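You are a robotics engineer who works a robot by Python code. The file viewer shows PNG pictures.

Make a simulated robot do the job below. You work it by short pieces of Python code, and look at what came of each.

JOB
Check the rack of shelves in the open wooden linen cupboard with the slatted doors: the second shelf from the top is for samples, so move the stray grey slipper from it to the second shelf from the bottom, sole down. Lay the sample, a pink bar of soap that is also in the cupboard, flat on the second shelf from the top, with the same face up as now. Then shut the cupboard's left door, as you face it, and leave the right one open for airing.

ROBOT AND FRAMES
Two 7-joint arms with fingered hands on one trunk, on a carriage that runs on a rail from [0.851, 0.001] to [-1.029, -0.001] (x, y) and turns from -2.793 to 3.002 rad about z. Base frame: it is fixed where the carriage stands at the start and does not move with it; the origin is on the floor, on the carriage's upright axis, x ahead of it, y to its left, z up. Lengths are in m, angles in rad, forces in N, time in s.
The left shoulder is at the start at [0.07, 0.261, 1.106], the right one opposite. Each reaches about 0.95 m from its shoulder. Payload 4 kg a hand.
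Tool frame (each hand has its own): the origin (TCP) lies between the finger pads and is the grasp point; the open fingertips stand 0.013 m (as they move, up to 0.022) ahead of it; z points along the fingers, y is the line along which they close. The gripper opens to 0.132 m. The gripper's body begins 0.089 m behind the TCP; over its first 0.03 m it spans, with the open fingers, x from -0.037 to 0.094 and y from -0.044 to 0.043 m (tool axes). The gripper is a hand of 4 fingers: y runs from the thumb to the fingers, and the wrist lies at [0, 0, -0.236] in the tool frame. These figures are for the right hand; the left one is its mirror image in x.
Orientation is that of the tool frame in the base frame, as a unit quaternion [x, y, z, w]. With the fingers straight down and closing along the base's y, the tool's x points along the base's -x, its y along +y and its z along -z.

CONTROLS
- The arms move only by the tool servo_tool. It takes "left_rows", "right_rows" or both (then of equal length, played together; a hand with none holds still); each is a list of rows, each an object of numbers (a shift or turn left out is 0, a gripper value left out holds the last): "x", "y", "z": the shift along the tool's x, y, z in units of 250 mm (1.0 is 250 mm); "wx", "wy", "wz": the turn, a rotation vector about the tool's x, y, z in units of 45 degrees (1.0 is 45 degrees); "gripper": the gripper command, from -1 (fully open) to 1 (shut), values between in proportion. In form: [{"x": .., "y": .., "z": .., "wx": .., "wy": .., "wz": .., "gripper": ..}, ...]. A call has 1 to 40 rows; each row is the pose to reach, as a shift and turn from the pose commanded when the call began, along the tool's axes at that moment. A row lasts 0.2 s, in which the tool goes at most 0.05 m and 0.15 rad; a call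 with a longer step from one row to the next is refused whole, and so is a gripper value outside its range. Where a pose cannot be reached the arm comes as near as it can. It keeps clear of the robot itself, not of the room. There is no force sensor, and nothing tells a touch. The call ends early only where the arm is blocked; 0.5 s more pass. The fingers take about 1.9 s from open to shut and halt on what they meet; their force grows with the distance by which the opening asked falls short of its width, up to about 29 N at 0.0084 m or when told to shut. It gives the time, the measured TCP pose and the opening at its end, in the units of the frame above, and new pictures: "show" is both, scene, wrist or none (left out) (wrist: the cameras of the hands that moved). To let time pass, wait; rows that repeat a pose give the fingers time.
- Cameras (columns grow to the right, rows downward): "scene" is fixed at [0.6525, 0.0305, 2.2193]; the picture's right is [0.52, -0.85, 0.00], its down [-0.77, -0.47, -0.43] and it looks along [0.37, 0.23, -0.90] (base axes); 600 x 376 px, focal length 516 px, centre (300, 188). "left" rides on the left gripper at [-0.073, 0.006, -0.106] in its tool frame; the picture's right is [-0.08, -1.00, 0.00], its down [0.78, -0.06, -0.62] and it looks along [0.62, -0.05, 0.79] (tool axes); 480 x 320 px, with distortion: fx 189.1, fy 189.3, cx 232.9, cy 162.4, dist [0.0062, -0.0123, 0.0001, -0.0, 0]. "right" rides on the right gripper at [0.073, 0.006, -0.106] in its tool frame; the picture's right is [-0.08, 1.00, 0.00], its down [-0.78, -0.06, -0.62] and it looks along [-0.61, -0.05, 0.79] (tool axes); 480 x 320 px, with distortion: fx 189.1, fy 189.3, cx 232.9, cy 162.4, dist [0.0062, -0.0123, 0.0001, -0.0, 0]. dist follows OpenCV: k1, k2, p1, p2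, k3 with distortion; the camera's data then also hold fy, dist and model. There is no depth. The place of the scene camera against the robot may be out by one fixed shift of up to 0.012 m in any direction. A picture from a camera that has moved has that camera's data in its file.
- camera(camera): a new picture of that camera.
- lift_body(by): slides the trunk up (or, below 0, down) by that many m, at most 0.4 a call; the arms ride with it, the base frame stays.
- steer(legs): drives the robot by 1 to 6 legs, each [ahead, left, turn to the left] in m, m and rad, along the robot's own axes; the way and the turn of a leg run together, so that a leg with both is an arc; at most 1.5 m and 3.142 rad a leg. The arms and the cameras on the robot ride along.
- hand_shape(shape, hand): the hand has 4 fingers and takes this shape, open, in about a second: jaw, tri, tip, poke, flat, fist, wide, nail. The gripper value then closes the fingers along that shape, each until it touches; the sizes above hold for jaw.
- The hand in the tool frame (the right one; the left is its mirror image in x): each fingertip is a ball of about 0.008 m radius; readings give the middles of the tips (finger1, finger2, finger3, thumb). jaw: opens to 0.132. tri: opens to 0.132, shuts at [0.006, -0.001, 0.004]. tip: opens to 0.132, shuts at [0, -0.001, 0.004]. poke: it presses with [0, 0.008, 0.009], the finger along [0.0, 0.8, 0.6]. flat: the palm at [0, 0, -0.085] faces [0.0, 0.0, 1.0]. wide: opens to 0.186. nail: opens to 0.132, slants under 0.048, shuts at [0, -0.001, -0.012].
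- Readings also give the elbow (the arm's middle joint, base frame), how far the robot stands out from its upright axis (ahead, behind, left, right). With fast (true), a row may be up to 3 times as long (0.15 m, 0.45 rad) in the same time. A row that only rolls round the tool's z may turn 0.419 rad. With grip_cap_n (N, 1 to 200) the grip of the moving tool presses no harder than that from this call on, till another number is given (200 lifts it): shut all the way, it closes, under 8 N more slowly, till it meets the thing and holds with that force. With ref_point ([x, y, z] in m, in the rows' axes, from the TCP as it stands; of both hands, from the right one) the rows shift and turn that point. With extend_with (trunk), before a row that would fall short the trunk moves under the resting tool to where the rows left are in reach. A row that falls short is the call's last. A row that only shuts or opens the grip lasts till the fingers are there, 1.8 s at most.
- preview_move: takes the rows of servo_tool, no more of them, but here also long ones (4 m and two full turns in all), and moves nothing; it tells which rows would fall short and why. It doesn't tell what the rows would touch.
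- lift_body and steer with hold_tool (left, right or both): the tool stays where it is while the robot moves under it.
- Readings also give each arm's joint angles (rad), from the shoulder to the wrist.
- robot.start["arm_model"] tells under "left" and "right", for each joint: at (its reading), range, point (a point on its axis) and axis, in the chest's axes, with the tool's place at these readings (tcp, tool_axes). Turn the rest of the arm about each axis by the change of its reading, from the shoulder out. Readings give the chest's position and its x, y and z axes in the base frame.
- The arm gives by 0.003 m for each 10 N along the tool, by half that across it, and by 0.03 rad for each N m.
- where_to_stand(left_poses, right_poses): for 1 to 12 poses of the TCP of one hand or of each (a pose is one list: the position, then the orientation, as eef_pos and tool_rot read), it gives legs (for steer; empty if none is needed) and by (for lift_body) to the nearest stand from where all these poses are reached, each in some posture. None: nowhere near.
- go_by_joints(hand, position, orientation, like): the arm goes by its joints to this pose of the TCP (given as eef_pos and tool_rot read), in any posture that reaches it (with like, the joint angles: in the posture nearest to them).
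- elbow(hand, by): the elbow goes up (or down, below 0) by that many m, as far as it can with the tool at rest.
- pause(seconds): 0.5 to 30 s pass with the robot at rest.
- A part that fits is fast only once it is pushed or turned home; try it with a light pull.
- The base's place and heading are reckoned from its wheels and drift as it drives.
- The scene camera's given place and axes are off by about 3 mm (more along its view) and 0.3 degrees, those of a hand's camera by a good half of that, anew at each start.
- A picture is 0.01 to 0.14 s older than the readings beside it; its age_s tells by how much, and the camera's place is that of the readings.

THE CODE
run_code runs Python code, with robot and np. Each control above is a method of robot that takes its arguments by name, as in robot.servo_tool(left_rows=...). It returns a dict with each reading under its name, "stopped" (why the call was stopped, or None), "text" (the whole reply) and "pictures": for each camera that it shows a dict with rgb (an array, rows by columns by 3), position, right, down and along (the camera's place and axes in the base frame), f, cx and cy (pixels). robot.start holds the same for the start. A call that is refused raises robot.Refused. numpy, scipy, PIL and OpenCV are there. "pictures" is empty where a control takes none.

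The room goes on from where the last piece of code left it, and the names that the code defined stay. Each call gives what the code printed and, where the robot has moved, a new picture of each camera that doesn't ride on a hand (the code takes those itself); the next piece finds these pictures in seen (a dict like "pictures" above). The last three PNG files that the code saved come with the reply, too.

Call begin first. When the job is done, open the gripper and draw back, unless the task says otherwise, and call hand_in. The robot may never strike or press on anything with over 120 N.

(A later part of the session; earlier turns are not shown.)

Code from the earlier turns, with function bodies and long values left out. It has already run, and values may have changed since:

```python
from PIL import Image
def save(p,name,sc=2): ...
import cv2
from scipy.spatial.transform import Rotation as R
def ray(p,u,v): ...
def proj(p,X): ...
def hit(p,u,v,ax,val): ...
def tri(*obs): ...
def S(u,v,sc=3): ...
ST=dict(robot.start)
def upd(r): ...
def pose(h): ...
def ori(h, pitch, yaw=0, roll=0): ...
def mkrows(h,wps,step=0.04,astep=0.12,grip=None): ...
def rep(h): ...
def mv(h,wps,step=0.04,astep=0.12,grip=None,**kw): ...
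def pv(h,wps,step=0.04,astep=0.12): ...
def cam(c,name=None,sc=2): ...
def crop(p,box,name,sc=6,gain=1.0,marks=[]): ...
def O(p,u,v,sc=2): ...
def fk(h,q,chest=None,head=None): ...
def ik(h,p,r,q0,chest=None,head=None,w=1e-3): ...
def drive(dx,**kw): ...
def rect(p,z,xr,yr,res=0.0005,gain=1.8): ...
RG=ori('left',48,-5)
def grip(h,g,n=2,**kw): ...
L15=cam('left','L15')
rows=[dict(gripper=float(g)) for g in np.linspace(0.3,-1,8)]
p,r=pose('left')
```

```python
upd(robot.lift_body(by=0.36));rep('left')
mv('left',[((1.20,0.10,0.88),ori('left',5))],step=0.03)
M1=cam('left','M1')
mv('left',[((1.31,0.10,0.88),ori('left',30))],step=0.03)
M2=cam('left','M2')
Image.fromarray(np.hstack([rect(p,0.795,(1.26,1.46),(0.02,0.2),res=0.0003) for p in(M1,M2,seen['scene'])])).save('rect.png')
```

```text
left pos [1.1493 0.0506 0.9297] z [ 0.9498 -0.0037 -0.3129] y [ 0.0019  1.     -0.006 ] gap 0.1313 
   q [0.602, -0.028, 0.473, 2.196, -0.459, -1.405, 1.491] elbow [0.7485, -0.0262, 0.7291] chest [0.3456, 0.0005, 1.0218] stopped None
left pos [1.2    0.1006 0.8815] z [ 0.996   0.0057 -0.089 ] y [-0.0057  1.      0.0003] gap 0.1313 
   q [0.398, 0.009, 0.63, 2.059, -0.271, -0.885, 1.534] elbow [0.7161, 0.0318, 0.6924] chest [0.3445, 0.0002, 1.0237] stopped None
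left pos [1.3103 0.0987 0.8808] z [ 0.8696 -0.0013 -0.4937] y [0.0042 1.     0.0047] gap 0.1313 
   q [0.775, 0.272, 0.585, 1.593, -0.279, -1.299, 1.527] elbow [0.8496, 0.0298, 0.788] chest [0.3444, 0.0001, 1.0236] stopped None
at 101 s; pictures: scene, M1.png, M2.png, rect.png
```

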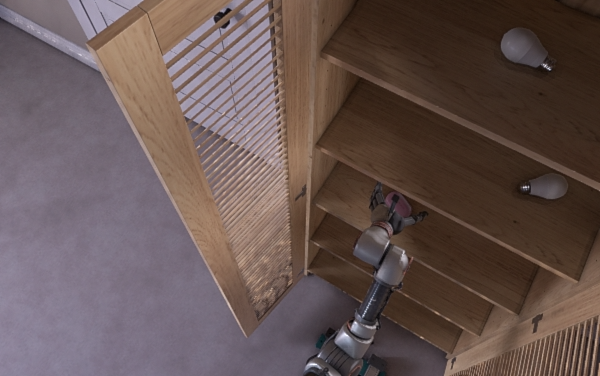

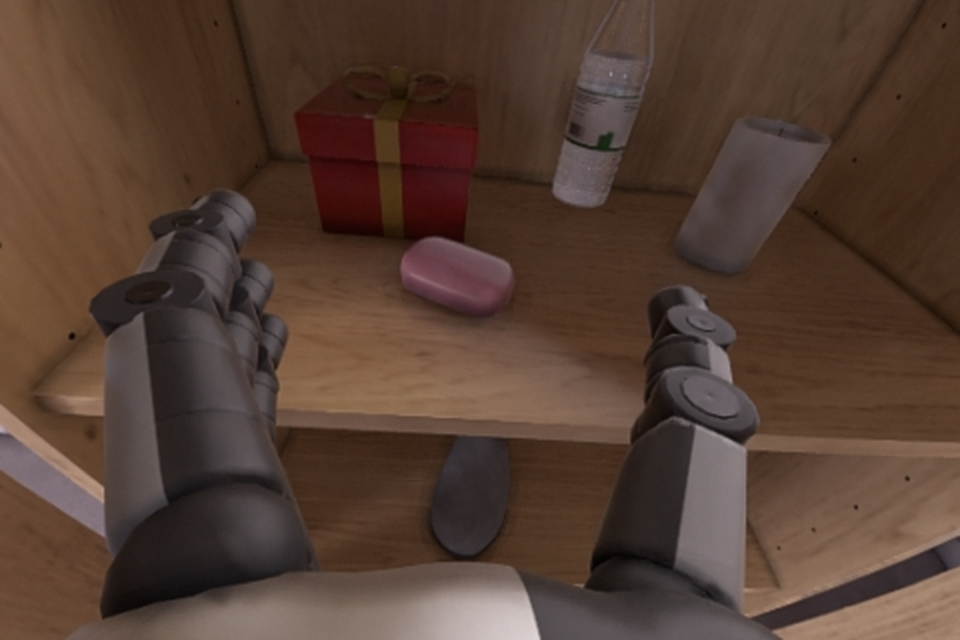

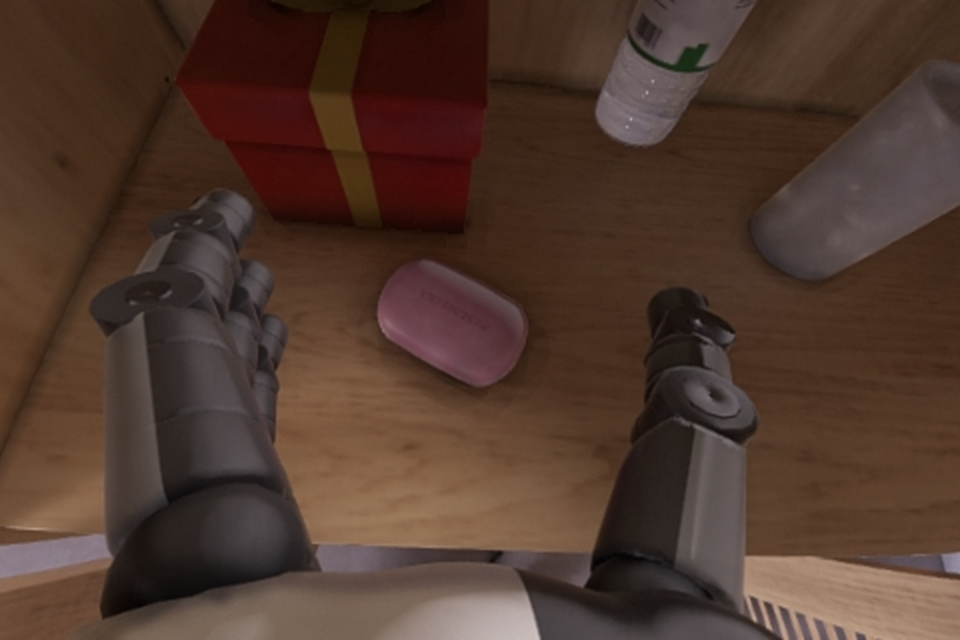

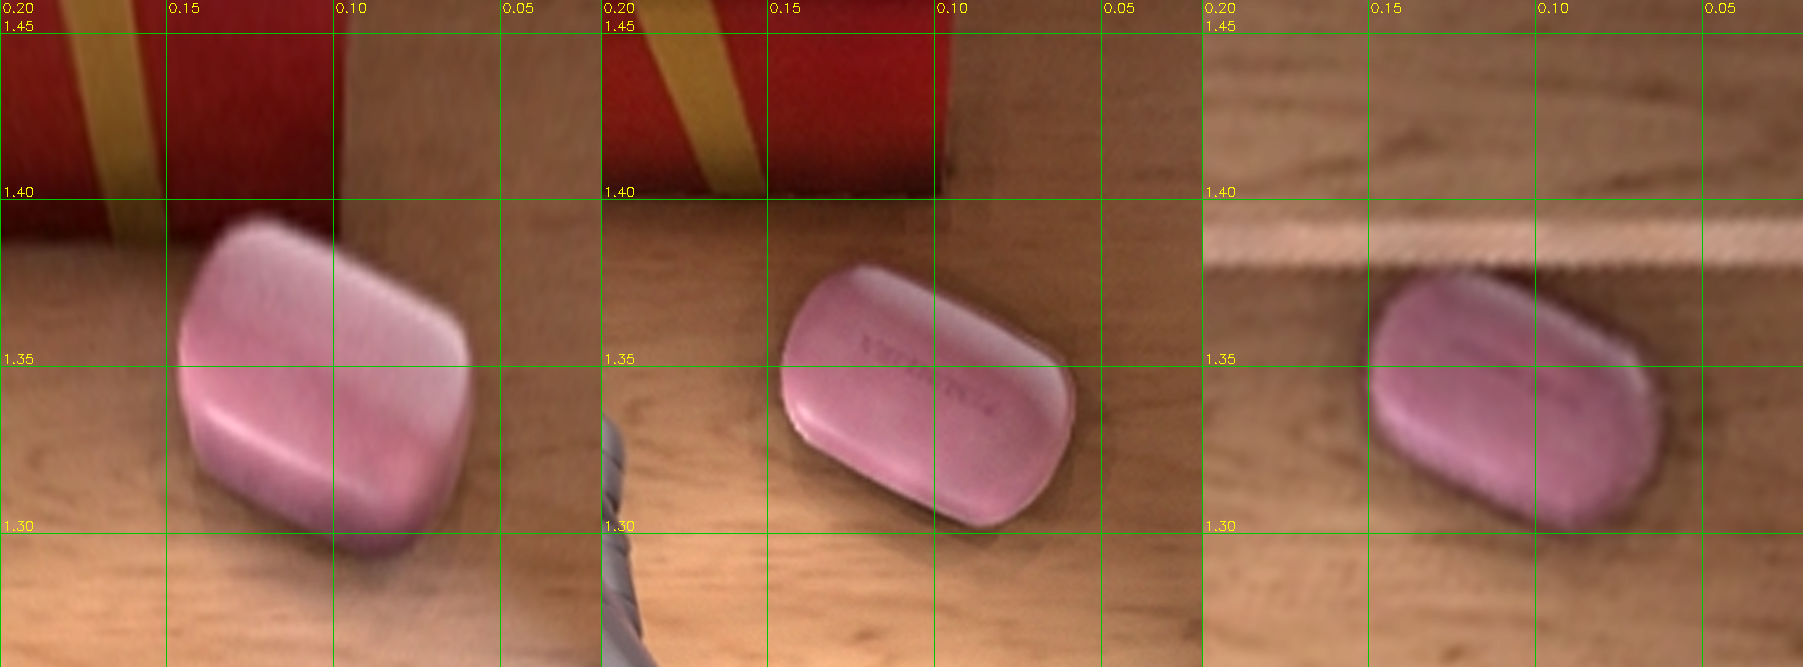

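```python
mv('left',[((1.19,0.08,0.88),ori('left',30))],step=0.03)
for sh in('tri','tip'):
    upd(robot.hand_shape(shape=sh,hand='left'));print(sh,ST['left_fingertips'],ST['left_finger_gap'])
    grip('left',-0.2,2)
    cam('left',sh)
SO=np.array([1.341,0.102,0.793])
for pit,yaw in[(45,63),(50,63),(45,-25)]:
    q,e=ik('left',SO,ori('left',pit,yaw),ST['left_joint angles']);t,T,pts,axs=fk('left',q);print(pit,yaw,q.round(2),e,'elbow',pts[3],'wrist',pts[5],'j6',axs[5])
```

```text
left pos [1.1913 0.0788 0.8795] z [ 0.866  -0.0027 -0.5   ] y [ 0.0027  1.     -0.0007] gap 0.1313 
   q [0.639, 0.087, 0.562, 2.021, -0.36, -1.518, 1.489] elbow [0.7866, 0.0021, 0.7424] chest [0.3457, -0.0003, 1.0218] stopped None
tri [[-0.023, 0.0743, 0.0048], [0.0002, 0.0741, 0.0051], [0.0223, 0.102, -0.0119], [0.0001, -0.0763, 0.0038]] 0.1313
left pos [1.1913 0.0789 0.8797] z [ 0.8647  0.     -0.5023] y [0. 1. 0.] gap 0.079 
   q [0.641, 0.089, 0.562, 2.019, -0.36, -1.522, 1.489] elbow [0.7855, 0.0006, 0.7454] chest [0.3457, -0.0003, 1.0218] stopped None
  tips [[-0.0229, 0.0469, 0.0059], [-0.0003, 0.0471, 0.005], [0.0234, 0.0988, -0.0088], [0.0005, -0.05, 0.0032]]
tip [[-0.0232, 0.1011, -0.011], [0.0005, 0.0729, 0.0053], [0.0229, 0.0997, -0.0105], [-0.0006, -0.0737, 0.0039]] 0.1317
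left pos [1.1914 0.0789 0.8797] z [ 0.8647  0.     -0.5023] y [0. 1. 0.] gap 0.0798 
   q [0.641, 0.089, 0.562, 2.019, -0.36, -1.522, 1.489] elbow [0.7855, 0.0006, 0.7454] chest [0.3457, -0.0003, 1.0218] stopped None
  tips [[-0.0231, 0.1036, -0.0122], [-0.0002, 0.0473, 0.0051], [0.0229, 0.0997, -0.0105], [0.0, -0.0496, 0.0039]]
45 63 [ 1.32  0.37  0.85  0.25 -1.5  -1.35  3.  ] 0.010127813045493594 elbow [0.926  0.0106 0.9572] wrist [ 1.2539 -0.0417  0.9618] j6 [-0.2022 -0.6875 -0.6975]
50 63 [ 1.35  0.43  0.51  0.19 -1.1  -1.4   3.  ] 0.009216822527414703 elbow [0.9327 0.0224 0.9739] wrist [ 1.2615 -0.0291  0.975 ] j6 [-0.226  -0.7388 -0.6349]
45 -25 [ 0.83  0.47  0.65  1.26  0.13 -1.46  1.12] 7.362020830918702e-06 elbow [0.8921 0.0862 0.8226] wrist [1.1896 0.1725 0.9602] j6 [-0.1001 -0.9458  0.3089]
at 109 s; pictures: scene, tri.png, tip.png
```

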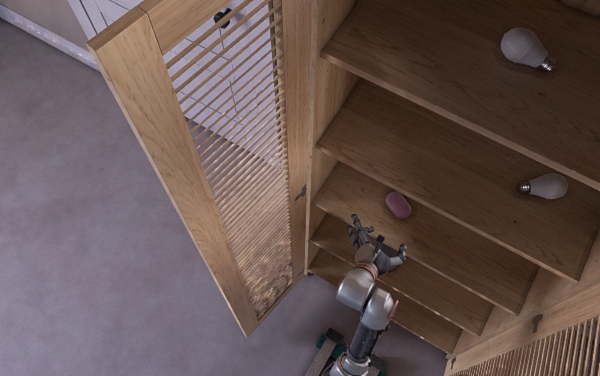

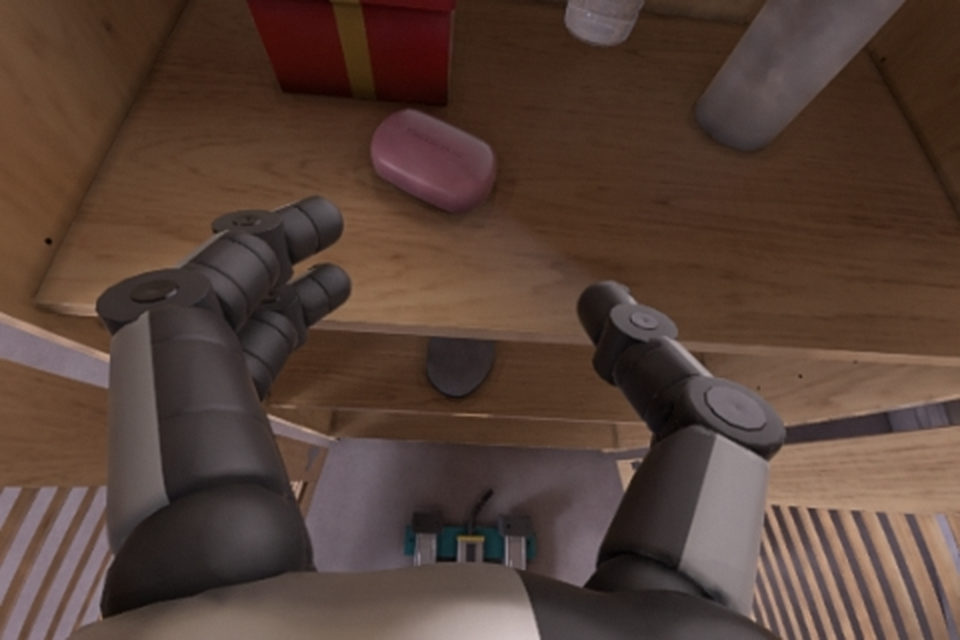

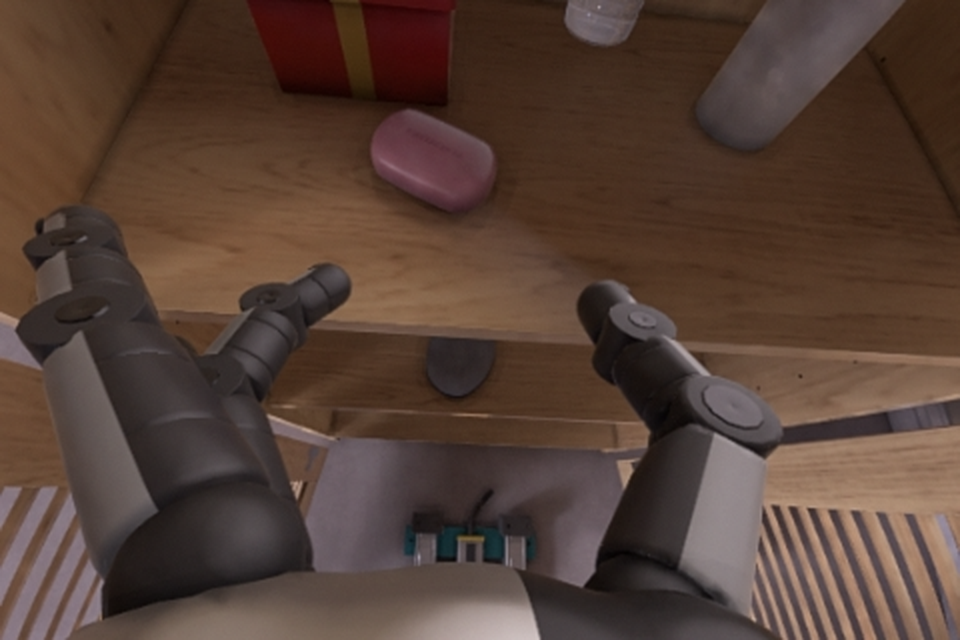

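```python
M3=cam('left','M3')
print('gift R',tri(O(M1,464,243),O(M2,465,231),O(M3,447,104)),'gift L',tri(O(M1,323,231),O(M2,273,219),O(M3,284,92)))
def pink(p):
    a=p['rgb'].astype(int);m=((a[...,0]-a[...,1]>22)&(a[...,2]-a[...,1]>2)&(a[...,2]*1.0>0.55*a[...,0])&(a[...,1]>30)).astype(np.uint8)
    m=cv2.morphologyEx(m,cv2.MORPH_CLOSE,np.ones((3,3),np.uint8))
    n,l,st,c=cv2.connectedComponentsWithStats(m);k=1+np.argmax(st[1:,4])
    h=cv2.convexHull(np.argwhere(l==k)[:,::-1].astype(np.int32));Mo=cv2.moments(h);return p,Mo['m10']/Mo['m00'],Mo['m01']/Mo['m00']
print([pink(p)[1:] for p in(M1,M2,M3)]);print('soap',tri(*[pink(p) for p in(M1,M2,M3)]))
RS=ori('left',52,-24)
grip('left',-0.8,1)
TS=SO-RS.apply([0,-0.001,0.0045])
mv('left',[((1.26,0.11,0.88),RS),(TS+[-0.012,0.004,0.05],RS)],step=0.025)
M4=cam('left','M4')
def tips(h):
    p,r=pose(h);return p+r.apply(ST[h+'_fingertips'])
print(tips('left'))
print('soap',tri(*[pink(p) for p in(M1,M2,M3,M4)]))
Image.fromarray(np.hstack([rect(p,0.794,(1.26,1.46),(0.02,0.2),res=0.0003) for p in(M2,M4)])).save('rect.png')
```

```text
gift R (array([1.4168, 0.0962, 0.7767]), array([0.0006, 0.0001, 0.0006])) gift L (array([1.4138, 0.2261, 0.7793]), array([0.0013, 0.0009, 0.0022]))
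[(227.29419937478292, 137.25622322565704), (223.98373694207024, 161.0346628679962), (215.31221303948575, 79.6866182486017)]
soap (array([1.3389, 0.1035, 0.7948]), array([0.0003, 0.0007, 0.0009]))
left pos [1.1913 0.0789 0.8797] z [ 0.8647  0.     -0.5023] y [0. 1. 0.] gap 0.1196 
   q [0.641, 0.089, 0.562, 2.019, -0.36, -1.522, 1.489] elbow [0.7855, 0.0006, 0.7454] chest [0.3457, -0.0003, 1.0218] stopped None
  tips [[-0.0231, 0.1036, -0.0122], [0.0, 0.0677, 0.0062], [0.0229, 0.0997, -0.0105], [0.0002, -0.0701, 0.003]]
left pos [1.3235 0.1102 0.8475] z [ 0.5574 -0.2533 -0.7906] y [ 0.407   0.9134 -0.0058] gap 0.12 
   q [0.948, 0.52, 0.564, 1.253, 0.068, -1.672, 1.178] elbow [0.9101, 0.0857, 0.8601] chest [0.3454, -0.0008, 1.0256] stopped None
[[1.3756 0.2006 0.8707]
 [1.3545 0.1705 0.8422]
 [1.342  0.2115 0.8407]
 [1.2965 0.0455 0.8454]]
soap (array([1.3383, 0.1039, 0.7953]), array([0.0004, 0.0004, 0.0014, 0.0014]))
at 112 s; pictures: scene, M3.png, M4.png, rect.png
```

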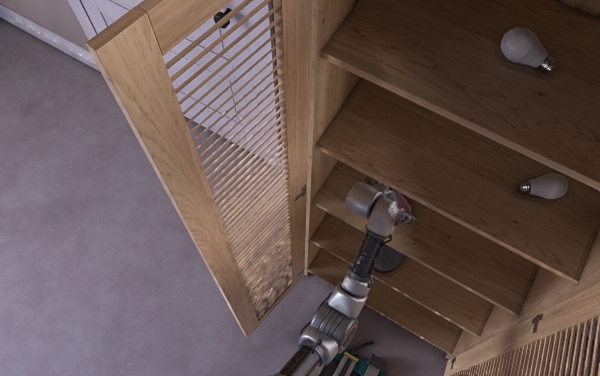

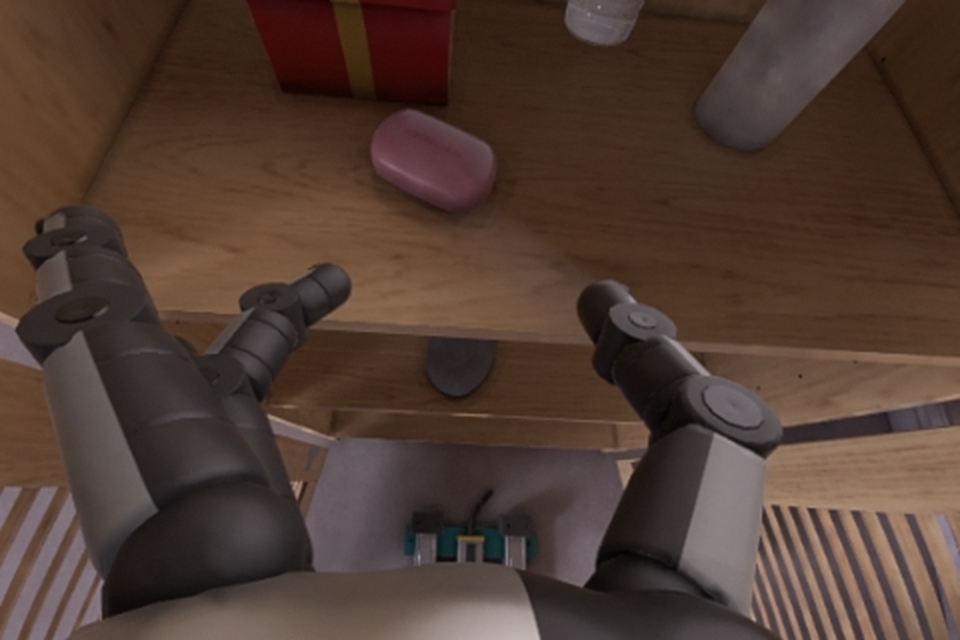

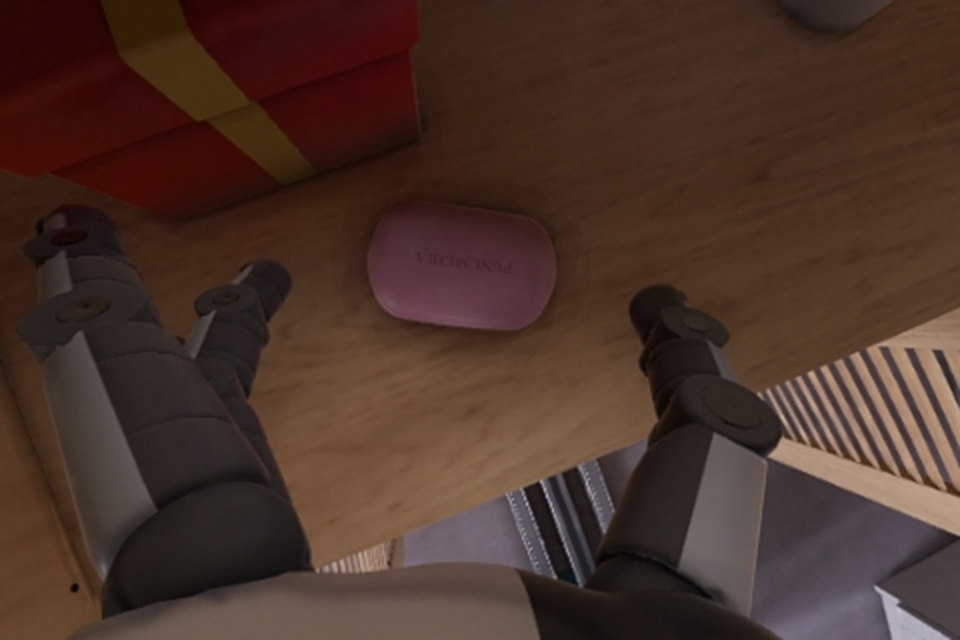

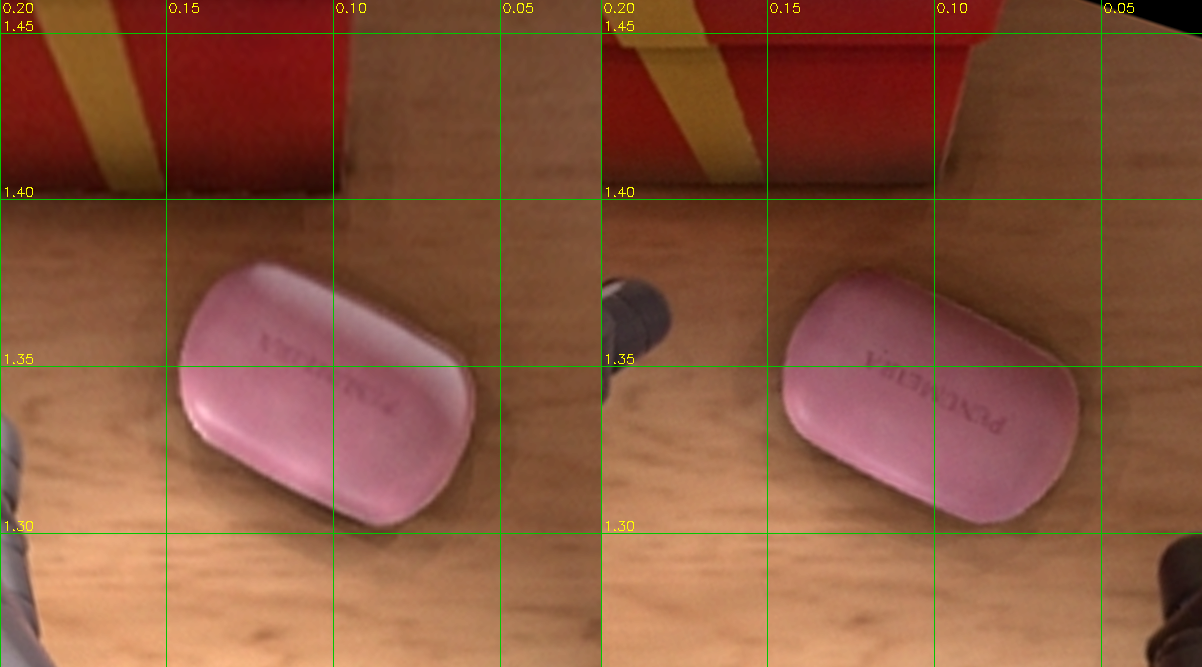

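```python
SO=np.array([1.3405,0.1012,0.793]);RS=ori('left',52,-25.5)
TS=SO-RS.apply([0,-0.001,0.0045])
mv('left',[(TS+[-0.002,0,0.02],RS),(TS+[0,0,0.003],RS)],step=0.01);print(tips('left'))
p,r=pose('left');print('err',p-TS)
M5=cam('left','M5')
Image.fromarray(np.hstack([rect(p,0.794,(1.26,1.46),(0.02,0.2),res=0.0003) for p in(M5,)])).save('rect.png')
```

```text
left pos [1.3395 0.1033 0.7998] z [ 0.5611 -0.2602 -0.7858] y [0.4275 0.904  0.0059] gap 0.12 
   q [0.901, 0.513, 0.576, 1.161, 0.096, -1.538, 1.145] elbow [0.9065, 0.0897, 0.8483] chest [0.3453, -0.0007, 1.0257] stopped None
[[1.3933 0.1923 0.8243]
 [1.3719 0.1629 0.7953]
 [1.3604 0.2042 0.794 ]
 [1.3111 0.0392 0.7969]]
err [0.0011 0.     0.0033]
at 114 s; pictures: scene, M5.png, rect.png
```

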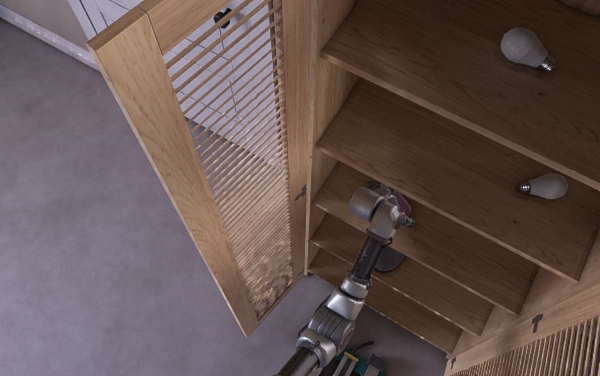

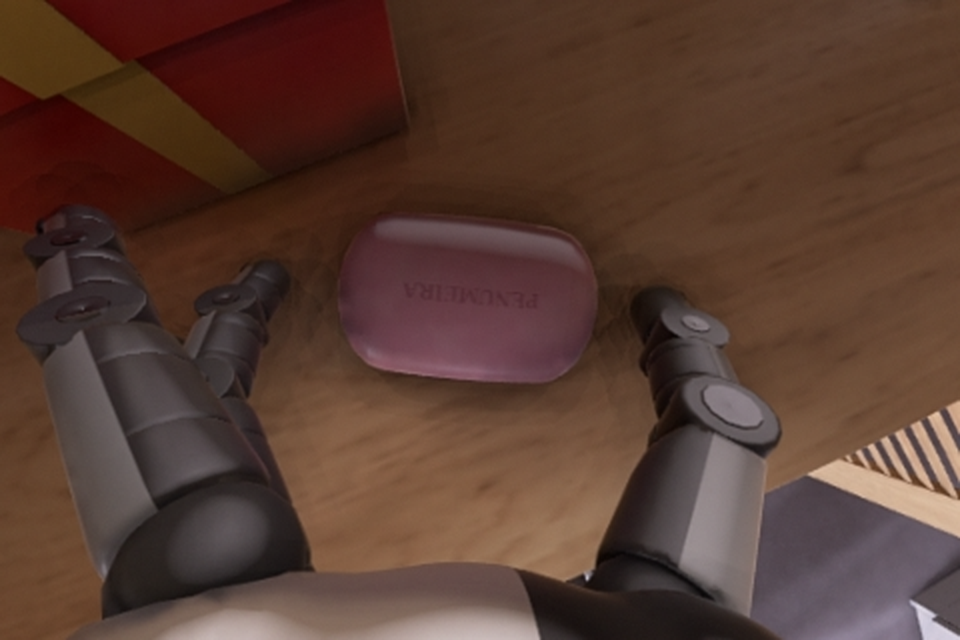

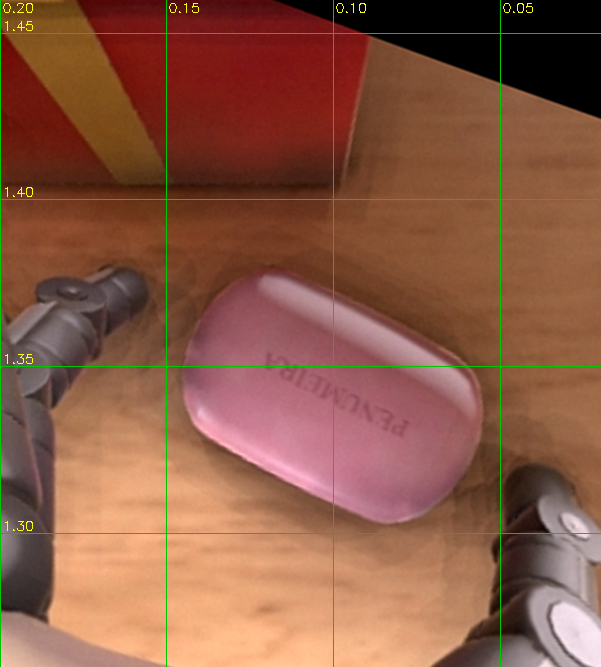

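```python
p,r=pose('left')
mv('left',[(p+[-0.0008,-0.001,-0.003],r)]);print(tips('left'))
grip('left',1.0,4,grip_cap_n=14);print(tips('left'))
M6=cam('left','M6')
p,r=pose('left');PSg=p.copy();RSg=r
mv('left',[(p+[0,0,0.016],r)],step=0.005);print(tips('left'))
upd(robot.pause(seconds=1.0));rep('left')
M7=cam('left','M7')
```

```text
left pos [1.3391 0.1023 0.7949] z [ 0.563  -0.2608 -0.7842] y [0.4277 0.9039 0.0064] gap 0.12 
   q [0.892, 0.508, 0.581, 1.169, 0.094, -1.534, 1.145] elbow [0.9056, 0.089, 0.8455] chest [0.3454, -0.0007, 1.0256] stopped None
[[1.3929 0.1913 0.8195]
 [1.3715 0.1619 0.7905]
 [1.36   0.2032 0.7891]
 [1.3107 0.0382 0.792 ]]
left pos [1.3395 0.1018 0.7954] z [ 0.5641 -0.2559 -0.7851] y [0.4276 0.9039 0.0126] gap 0.0759 
   q [0.894, 0.508, 0.576, 1.166, 0.091, -1.532, 1.147] elbow [0.9056, 0.089, 0.8455] chest [0.3452, -0.0007, 1.0257] stopped None
  tips [[-0.0232, 0.0875, 0.0001], [0.0001, 0.045, 0.0049], [0.0233, 0.0922, -0.0025], [0.0002, -0.0504, 0.0046]]
[[1.3934 0.1729 0.8108]
 [1.3614 0.1413 0.7921]
 [1.3611 0.1938 0.7841]
 [1.3204 0.0551 0.791 ]]
left pos [1.3401 0.1016 0.812 ] z [ 0.5606 -0.2629 -0.7852] y [0.4301 0.9028 0.0048] gap 0.0759 
   q [0.923, 0.518, 0.565, 1.164, 0.089, -1.559, 1.15] elbow [0.9055, 0.0879, 0.8561] chest [0.3454, -0.0007, 1.0256] stopped None
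[[1.393  0.1673 0.8256]
 [1.3621 0.141  0.8083]
 [1.3615 0.1884 0.7981]
 [1.3209 0.055  0.808 ]]
left pos [1.3402 0.1018 0.8117] z [ 0.5606 -0.2629 -0.7852] y [0.4301 0.9028 0.0048] gap 0.0826 
   q [0.923, 0.518, 0.565, 1.164, 0.089, -1.559, 1.15] elbow [0.9055, 0.0879, 0.8561] chest [0.3455, -0.0007, 1.0257] stopped None
at 120 s; pictures: scene, M6.png, M7.png
```

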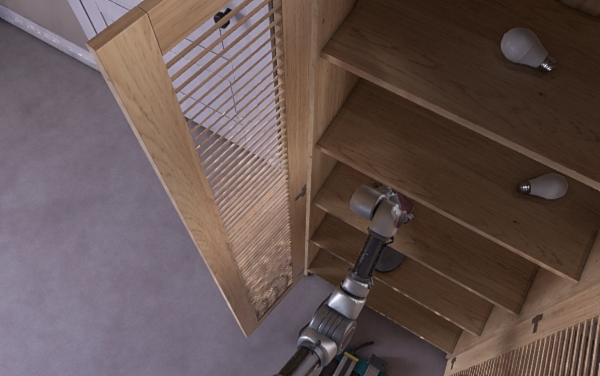

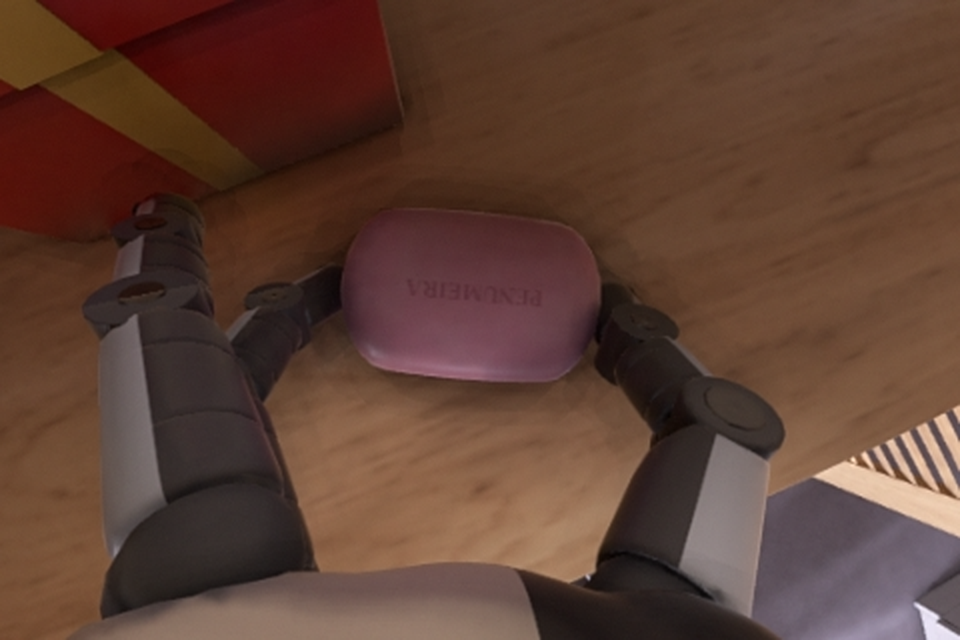

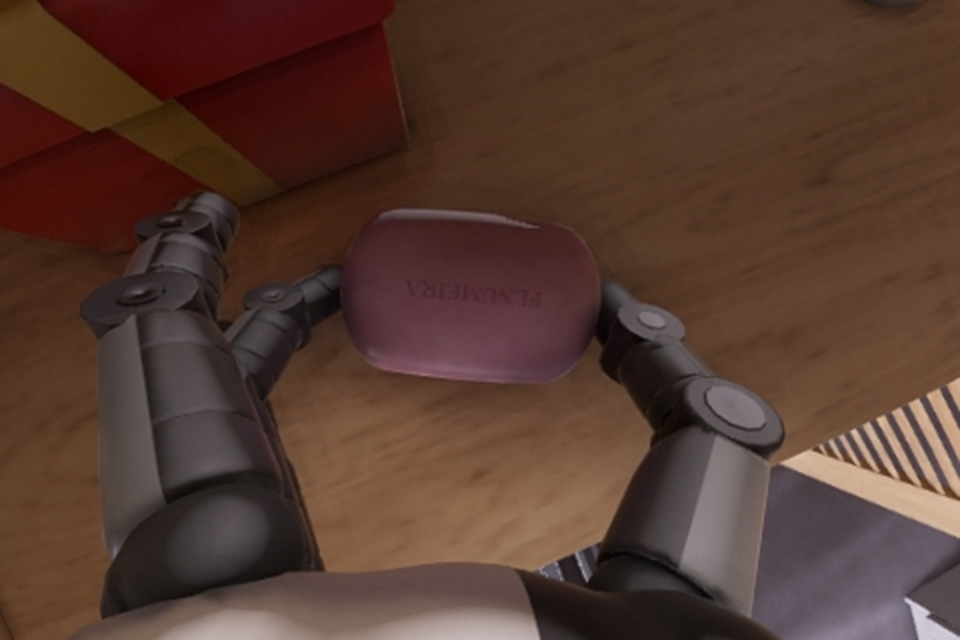

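```python
print(ST['left_fingertips'],tips('left'))
p,r=pose('left')
mv('left',[(p+[-0.03,0,0.015],r),(p+[-0.09,-0.005,0.025],r)],step=0.015);print(ST['left_fingertips'])
M8=cam('left','M8')
```

```text
[[-0.0231, 0.0779, 0.0033], [0.0001, 0.045, 0.0049], [0.023, 0.0875, 0.0001], [0.0002, -0.0504, 0.0046]] [[1.3919 0.1634 0.8238]
 [1.3622 0.1412 0.808 ]
 [1.3616 0.1886 0.7978]
 [1.321  0.0552 0.8077]]
left pos [1.2487 0.0972 0.8376] z [ 0.5626 -0.2613 -0.7843] y [0.4294 0.9031 0.0071] gap 0.0826 
   q [0.796, 0.386, 0.634, 1.623, 0.044, -1.847, 1.164] elbow [0.8742, 0.0643, 0.806] chest [0.3448, -0.001, 1.023] stopped None
[[-0.0231, 0.0779, 0.0033], [0.0001, 0.045, 0.0049], [0.023, 0.0875, 0.0001], [0.0002, -0.0504, 0.0046]]
at 122 s; pictures: scene, M8.png
```

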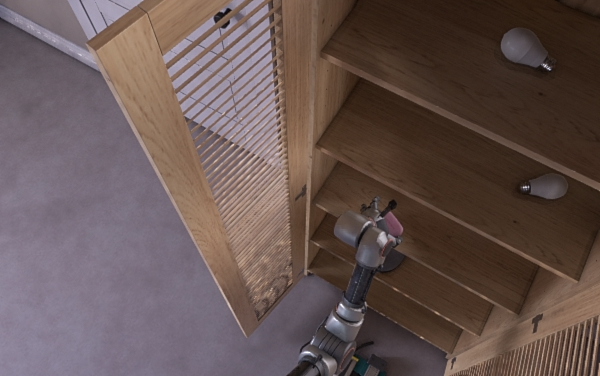

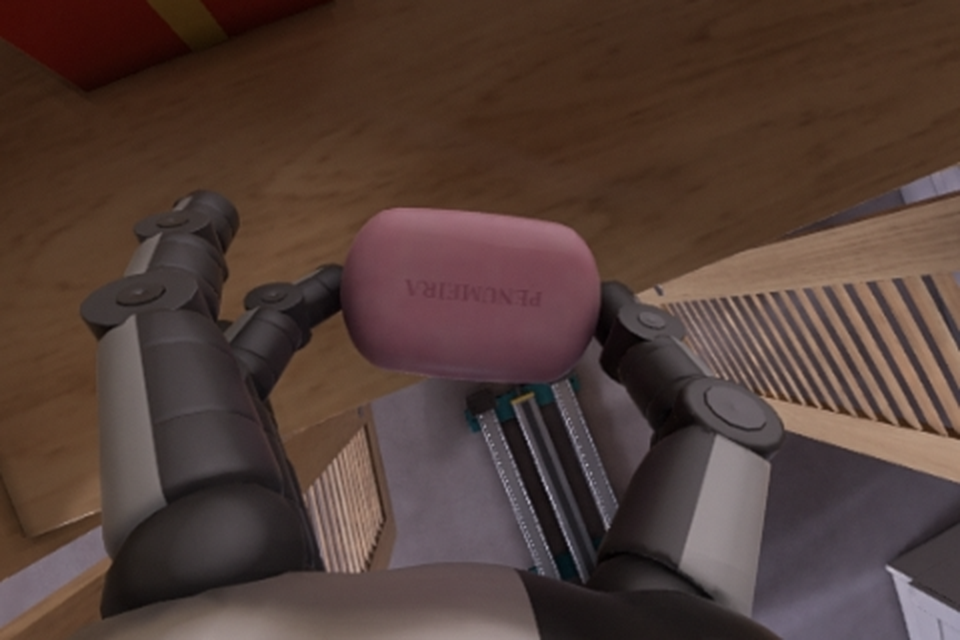

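```python
drive(-0.16);rep('left')
upd(robot.lift_body(by=0.342));rep('left')
M9=cam('left','M9')
```

```text
base [0.184, 0.0012, -0.788] stopped None []
left pos [1.0891 0.0936 0.836 ] z [ 0.5607 -0.2616 -0.7856] y [0.4312 0.9022 0.0073] gap 0.0826 
   q [0.798, 0.387, 0.634, 1.62, 0.045, -1.847, 1.164] elbow [0.7129, 0.062, 0.8026] chest [0.1851, 0.0002, 1.0228] stopped None
left pos [1.0886 0.093  1.1783] z [ 0.5607 -0.2616 -0.7856] y [0.4312 0.9022 0.0073] gap 0.0829 
   q [0.799, 0.386, 0.634, 1.618, 0.044, -1.847, 1.164] elbow [0.7164, 0.0598, 1.1482] chest [0.1858, -0.001, 1.3627] stopped None
at 128 s; pictures: scene, M9.png
```

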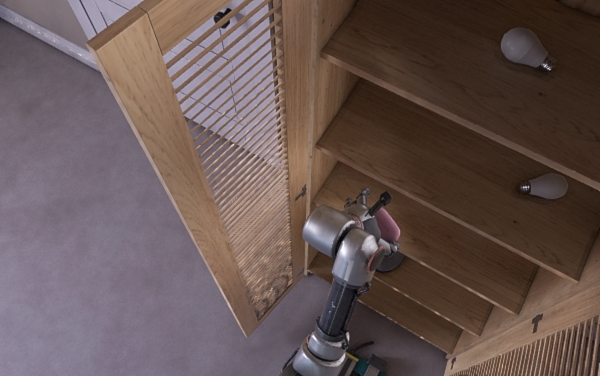

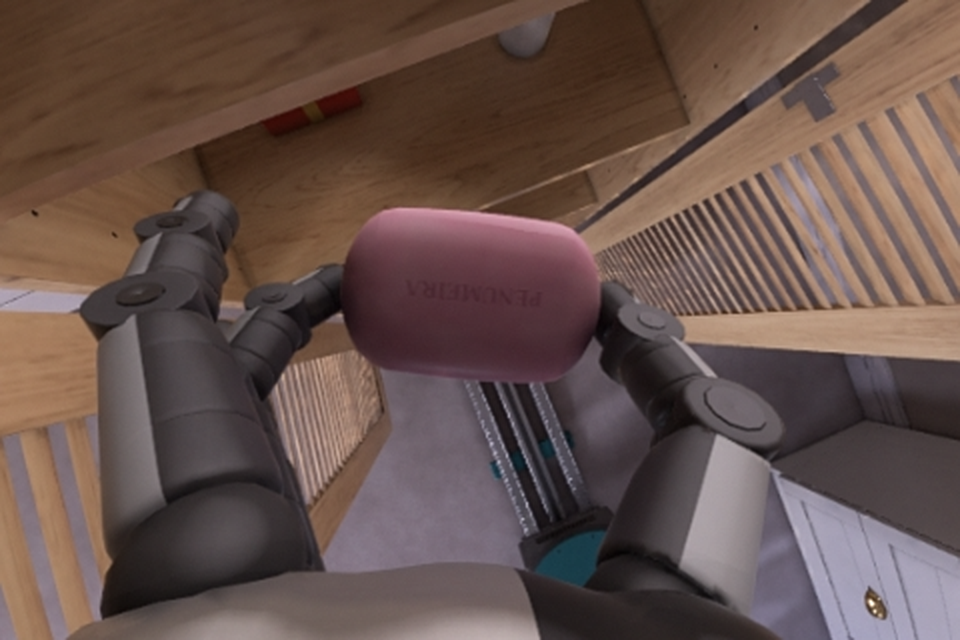

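```python
drive(0.16);rep('left')
f=np.array([np.cos(np.radians(-25.5)),np.sin(np.radians(-25.5)),0])
RP=R.from_rotvec(f*np.radians(1.2))*RSg
mv('left',[((1.30,0.095,1.162),RP),((1.342,0.095,1.150),RP)],step=0.015);print(tips('left'))
N1=cam('left','N1')
mv('left',[((1.342,0.095,1.139),RP)],step=0.003);print(tips('left'))
N2=cam('left','N2')
```

```text
base [0.3437, -0.0015, -0.784] stopped None []
left pos [1.2488 0.0941 1.1785] z [ 0.5611 -0.2611 -0.7855] y [0.4295 0.903  0.0067] gap 0.0829 
   q [0.801, 0.386, 0.634, 1.62, 0.042, -1.85, 1.164] elbow [0.8736, 0.0629, 1.1465] chest [0.3454, -0.0, 1.3632] stopped None
left pos [1.3425 0.0945 1.1485] z [ 0.5694 -0.2397 -0.7864] y [0.4266 0.9038 0.0334] gap 0.0829 
   q [0.918, 0.513, 0.543, 1.161, 0.079, -1.539, 1.157] elbow [0.9079, 0.0859, 1.191] chest [0.3449, -0.0001, 1.3633] stopped None
[[1.3938 0.1559 1.1628]
 [1.3644 0.134  1.1461]
 [1.3637 0.1817 1.1372]
 [1.3235 0.0479 1.1431]]
left pos [1.3406 0.0966 1.1405] z [ 0.569  -0.2402 -0.7865] y [0.4282 0.903  0.034 ] gap 0.0829 
   q [0.897, 0.508, 0.555, 1.164, 0.08, -1.524, 1.154] elbow [0.9056, 0.0863, 1.1877] chest [0.3447, 0.0, 1.3636] stopped None
[[1.3921 0.1579 1.1548]
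 [1.3626 0.1361 1.1381]
 [1.362  0.1838 1.1292]
 [1.3215 0.0501 1.135 ]]
at 133 s; pictures: scene, N1.png, N2.png
```

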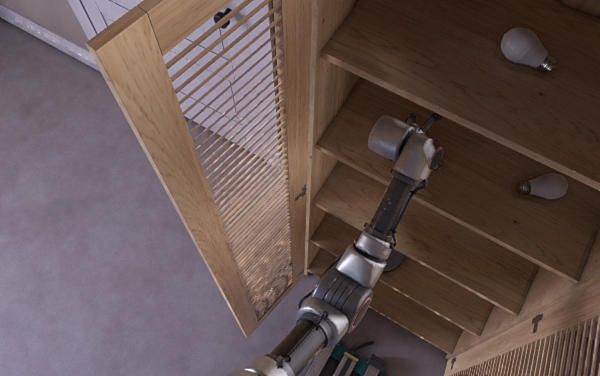

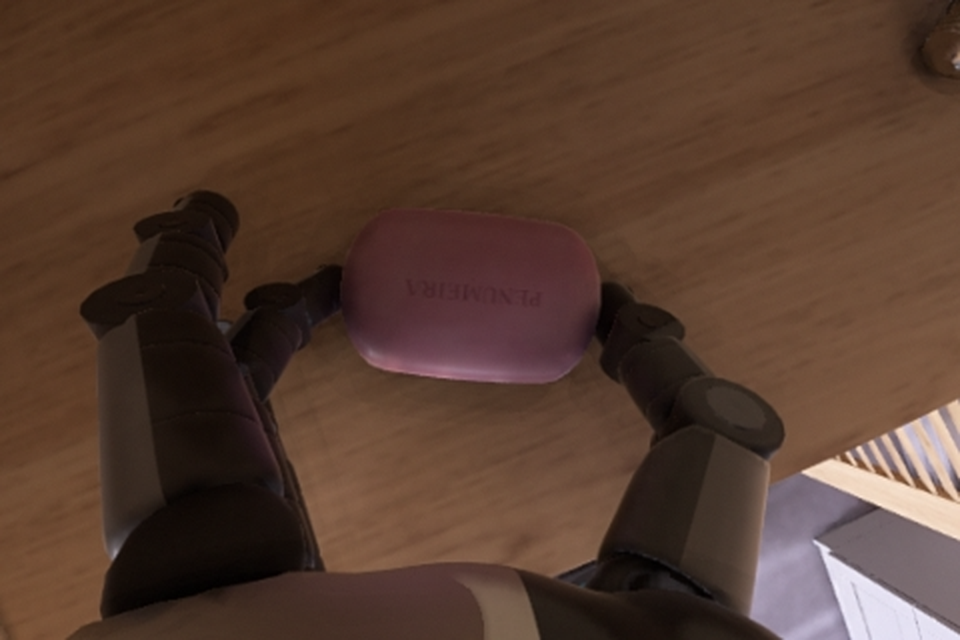

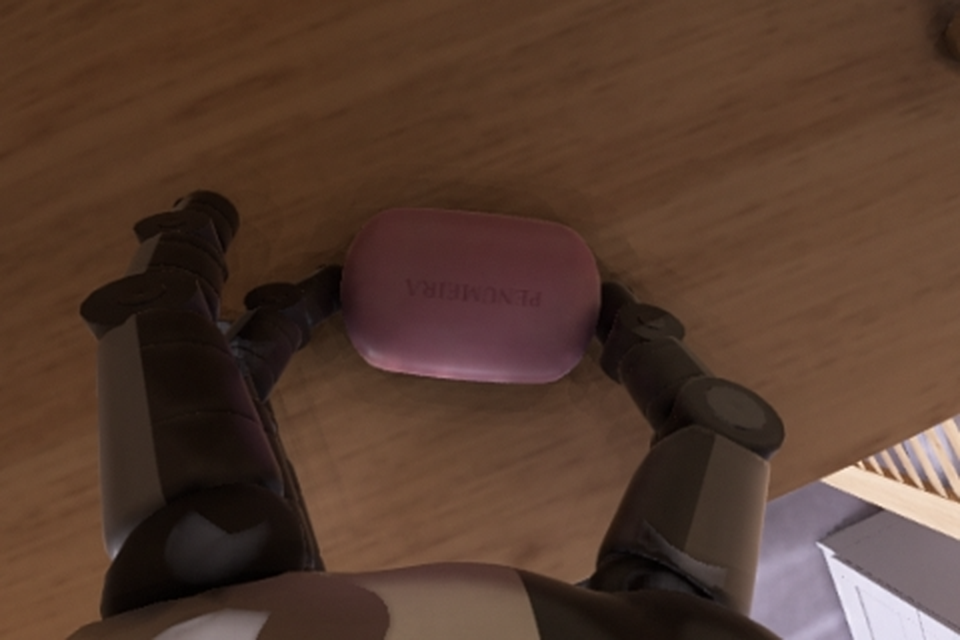

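```python
p,r=pose('left')
mv('left',[(p+[0,0,-0.0035],r)],step=0.002);print(tips('left'))
N3=cam('left','N3')
upd(robot.servo_tool(left_rows=[dict(gripper=float(g)) for g in(-0.3,-0.45,-0.6,-0.8,-0.8)]));rep('left');print(tips('left'))
N4=cam('left','N4')
```

```text
left pos [1.3422 0.0962 1.1372] z [ 0.5709 -0.2408 -0.7849] y [0.4284 0.9029 0.0346] gap 0.0829 
   q [0.895, 0.508, 0.555, 1.161, 0.082, -1.518, 1.154] elbow [0.9035, 0.0857, 1.1854] chest [0.3446, 0.0001, 1.3636] stopped None
[[1.3936 0.1575 1.1516]
 [1.3642 0.1357 1.1348]
 [1.3636 0.1834 1.1259]
 [1.3231 0.0497 1.1317]]
left pos [1.342  0.0961 1.1373] z [ 0.5709 -0.2408 -0.7849] y [0.4284 0.9029 0.0346] gap 0.1191 
   q [0.895, 0.508, 0.555, 1.161, 0.082, -1.518, 1.154] elbow [0.9035, 0.0857, 1.1854] chest [0.3444, 0.0001, 1.3636] stopped None
[[1.3952 0.1838 1.1644]
 [1.3744 0.1571 1.1357]
 [1.3627 0.1975 1.1346]
 [1.3141 0.0326 1.1314]]
at 136 s; pictures: scene, N3.png, N4.png
```

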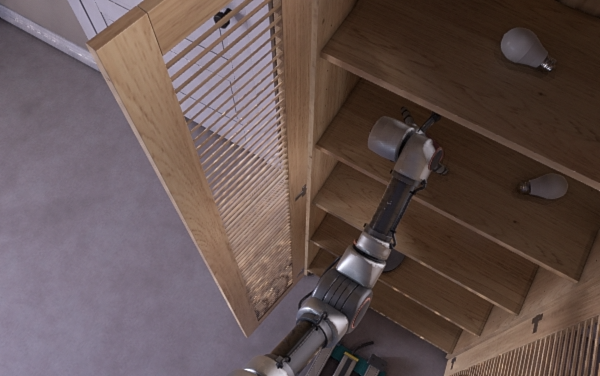

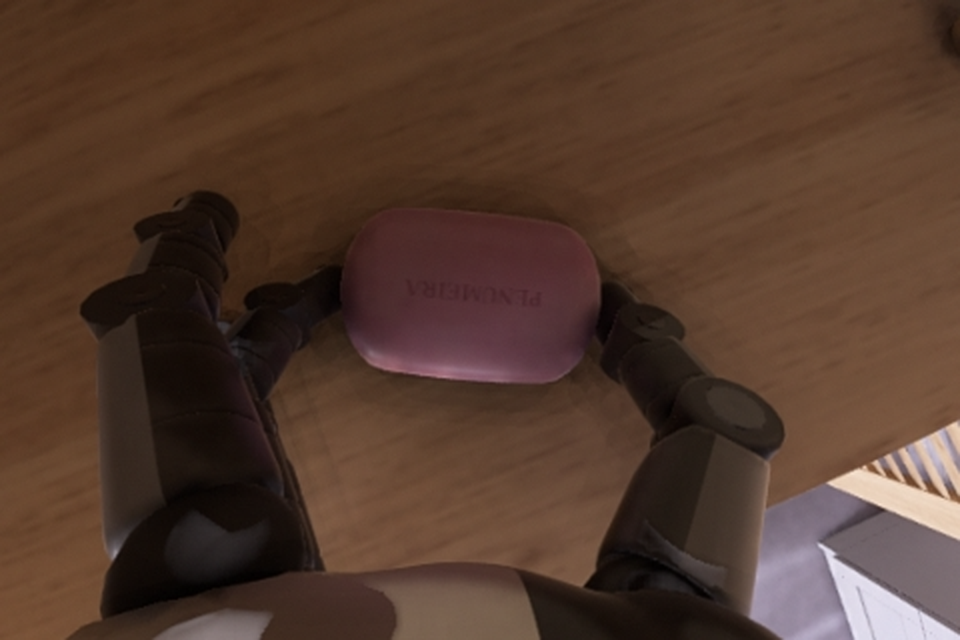

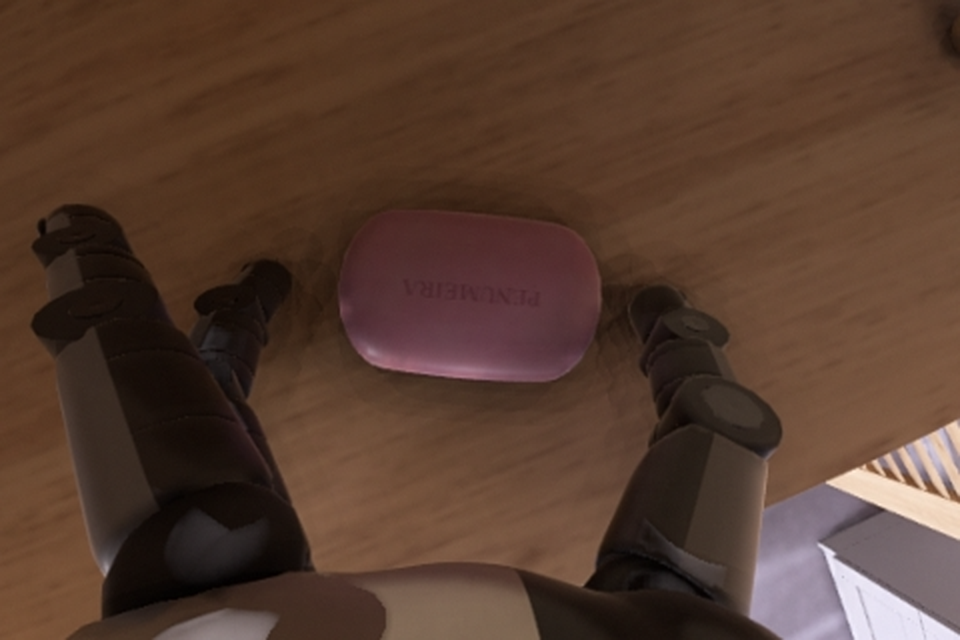

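```python
p,r=pose('left');z=r.apply([0,0,1])
mv('left',[(p-0.07*z,r),((1.20,0.09,1.23),ori('left',20))],step=0.025)
N5=cam('left','N5')
drive(-0.50);rep('left')
upd(robot.hand_shape(shape='jaw',hand='left'))
mv('left',[((0.66,0.20,1.20),ori('left',-15,15))])
N6=cam('left','N6')
```

```text
left pos [1.2006 0.0896 1.2299] z [ 0.9409 -0.0016 -0.3386] y [ 0.0012  1.     -0.0016] gap 0.1193 
   q [0.595, 0.03, 0.627, 2.058, -0.326, -1.288, 1.438] elbow [0.7623, -0.0058, 1.0696] chest [0.345, 0.0004, 1.3636] stopped None
base [-0.1541, 0.0002, -0.777] stopped None []
left pos [0.7019 0.0971 1.2291] z [ 0.9409  0.0051 -0.3386] y [-0.0061  1.     -0.0018] gap 0.1193 
   q [0.595, 0.031, 0.627, 2.058, -0.326, -1.288, 1.436] elbow [0.2639, -0.0006, 1.069] chest [-0.1521, 0.0002, 1.3637] stopped None
left pos [0.6598 0.2029 1.1989] z [0.9349 0.246  0.256 ] y [-0.2546  0.967   0.0008] gap 0.1318 
   q [0.349, -0.166, 0.901, 1.977, -0.34, -0.209, 1.496] elbow [0.1553, 0.0098, 1.018] chest [-0.1546, 0.0001, 1.363] stopped None
at 145 s; pictures: scene, N5.png, N6.png
```

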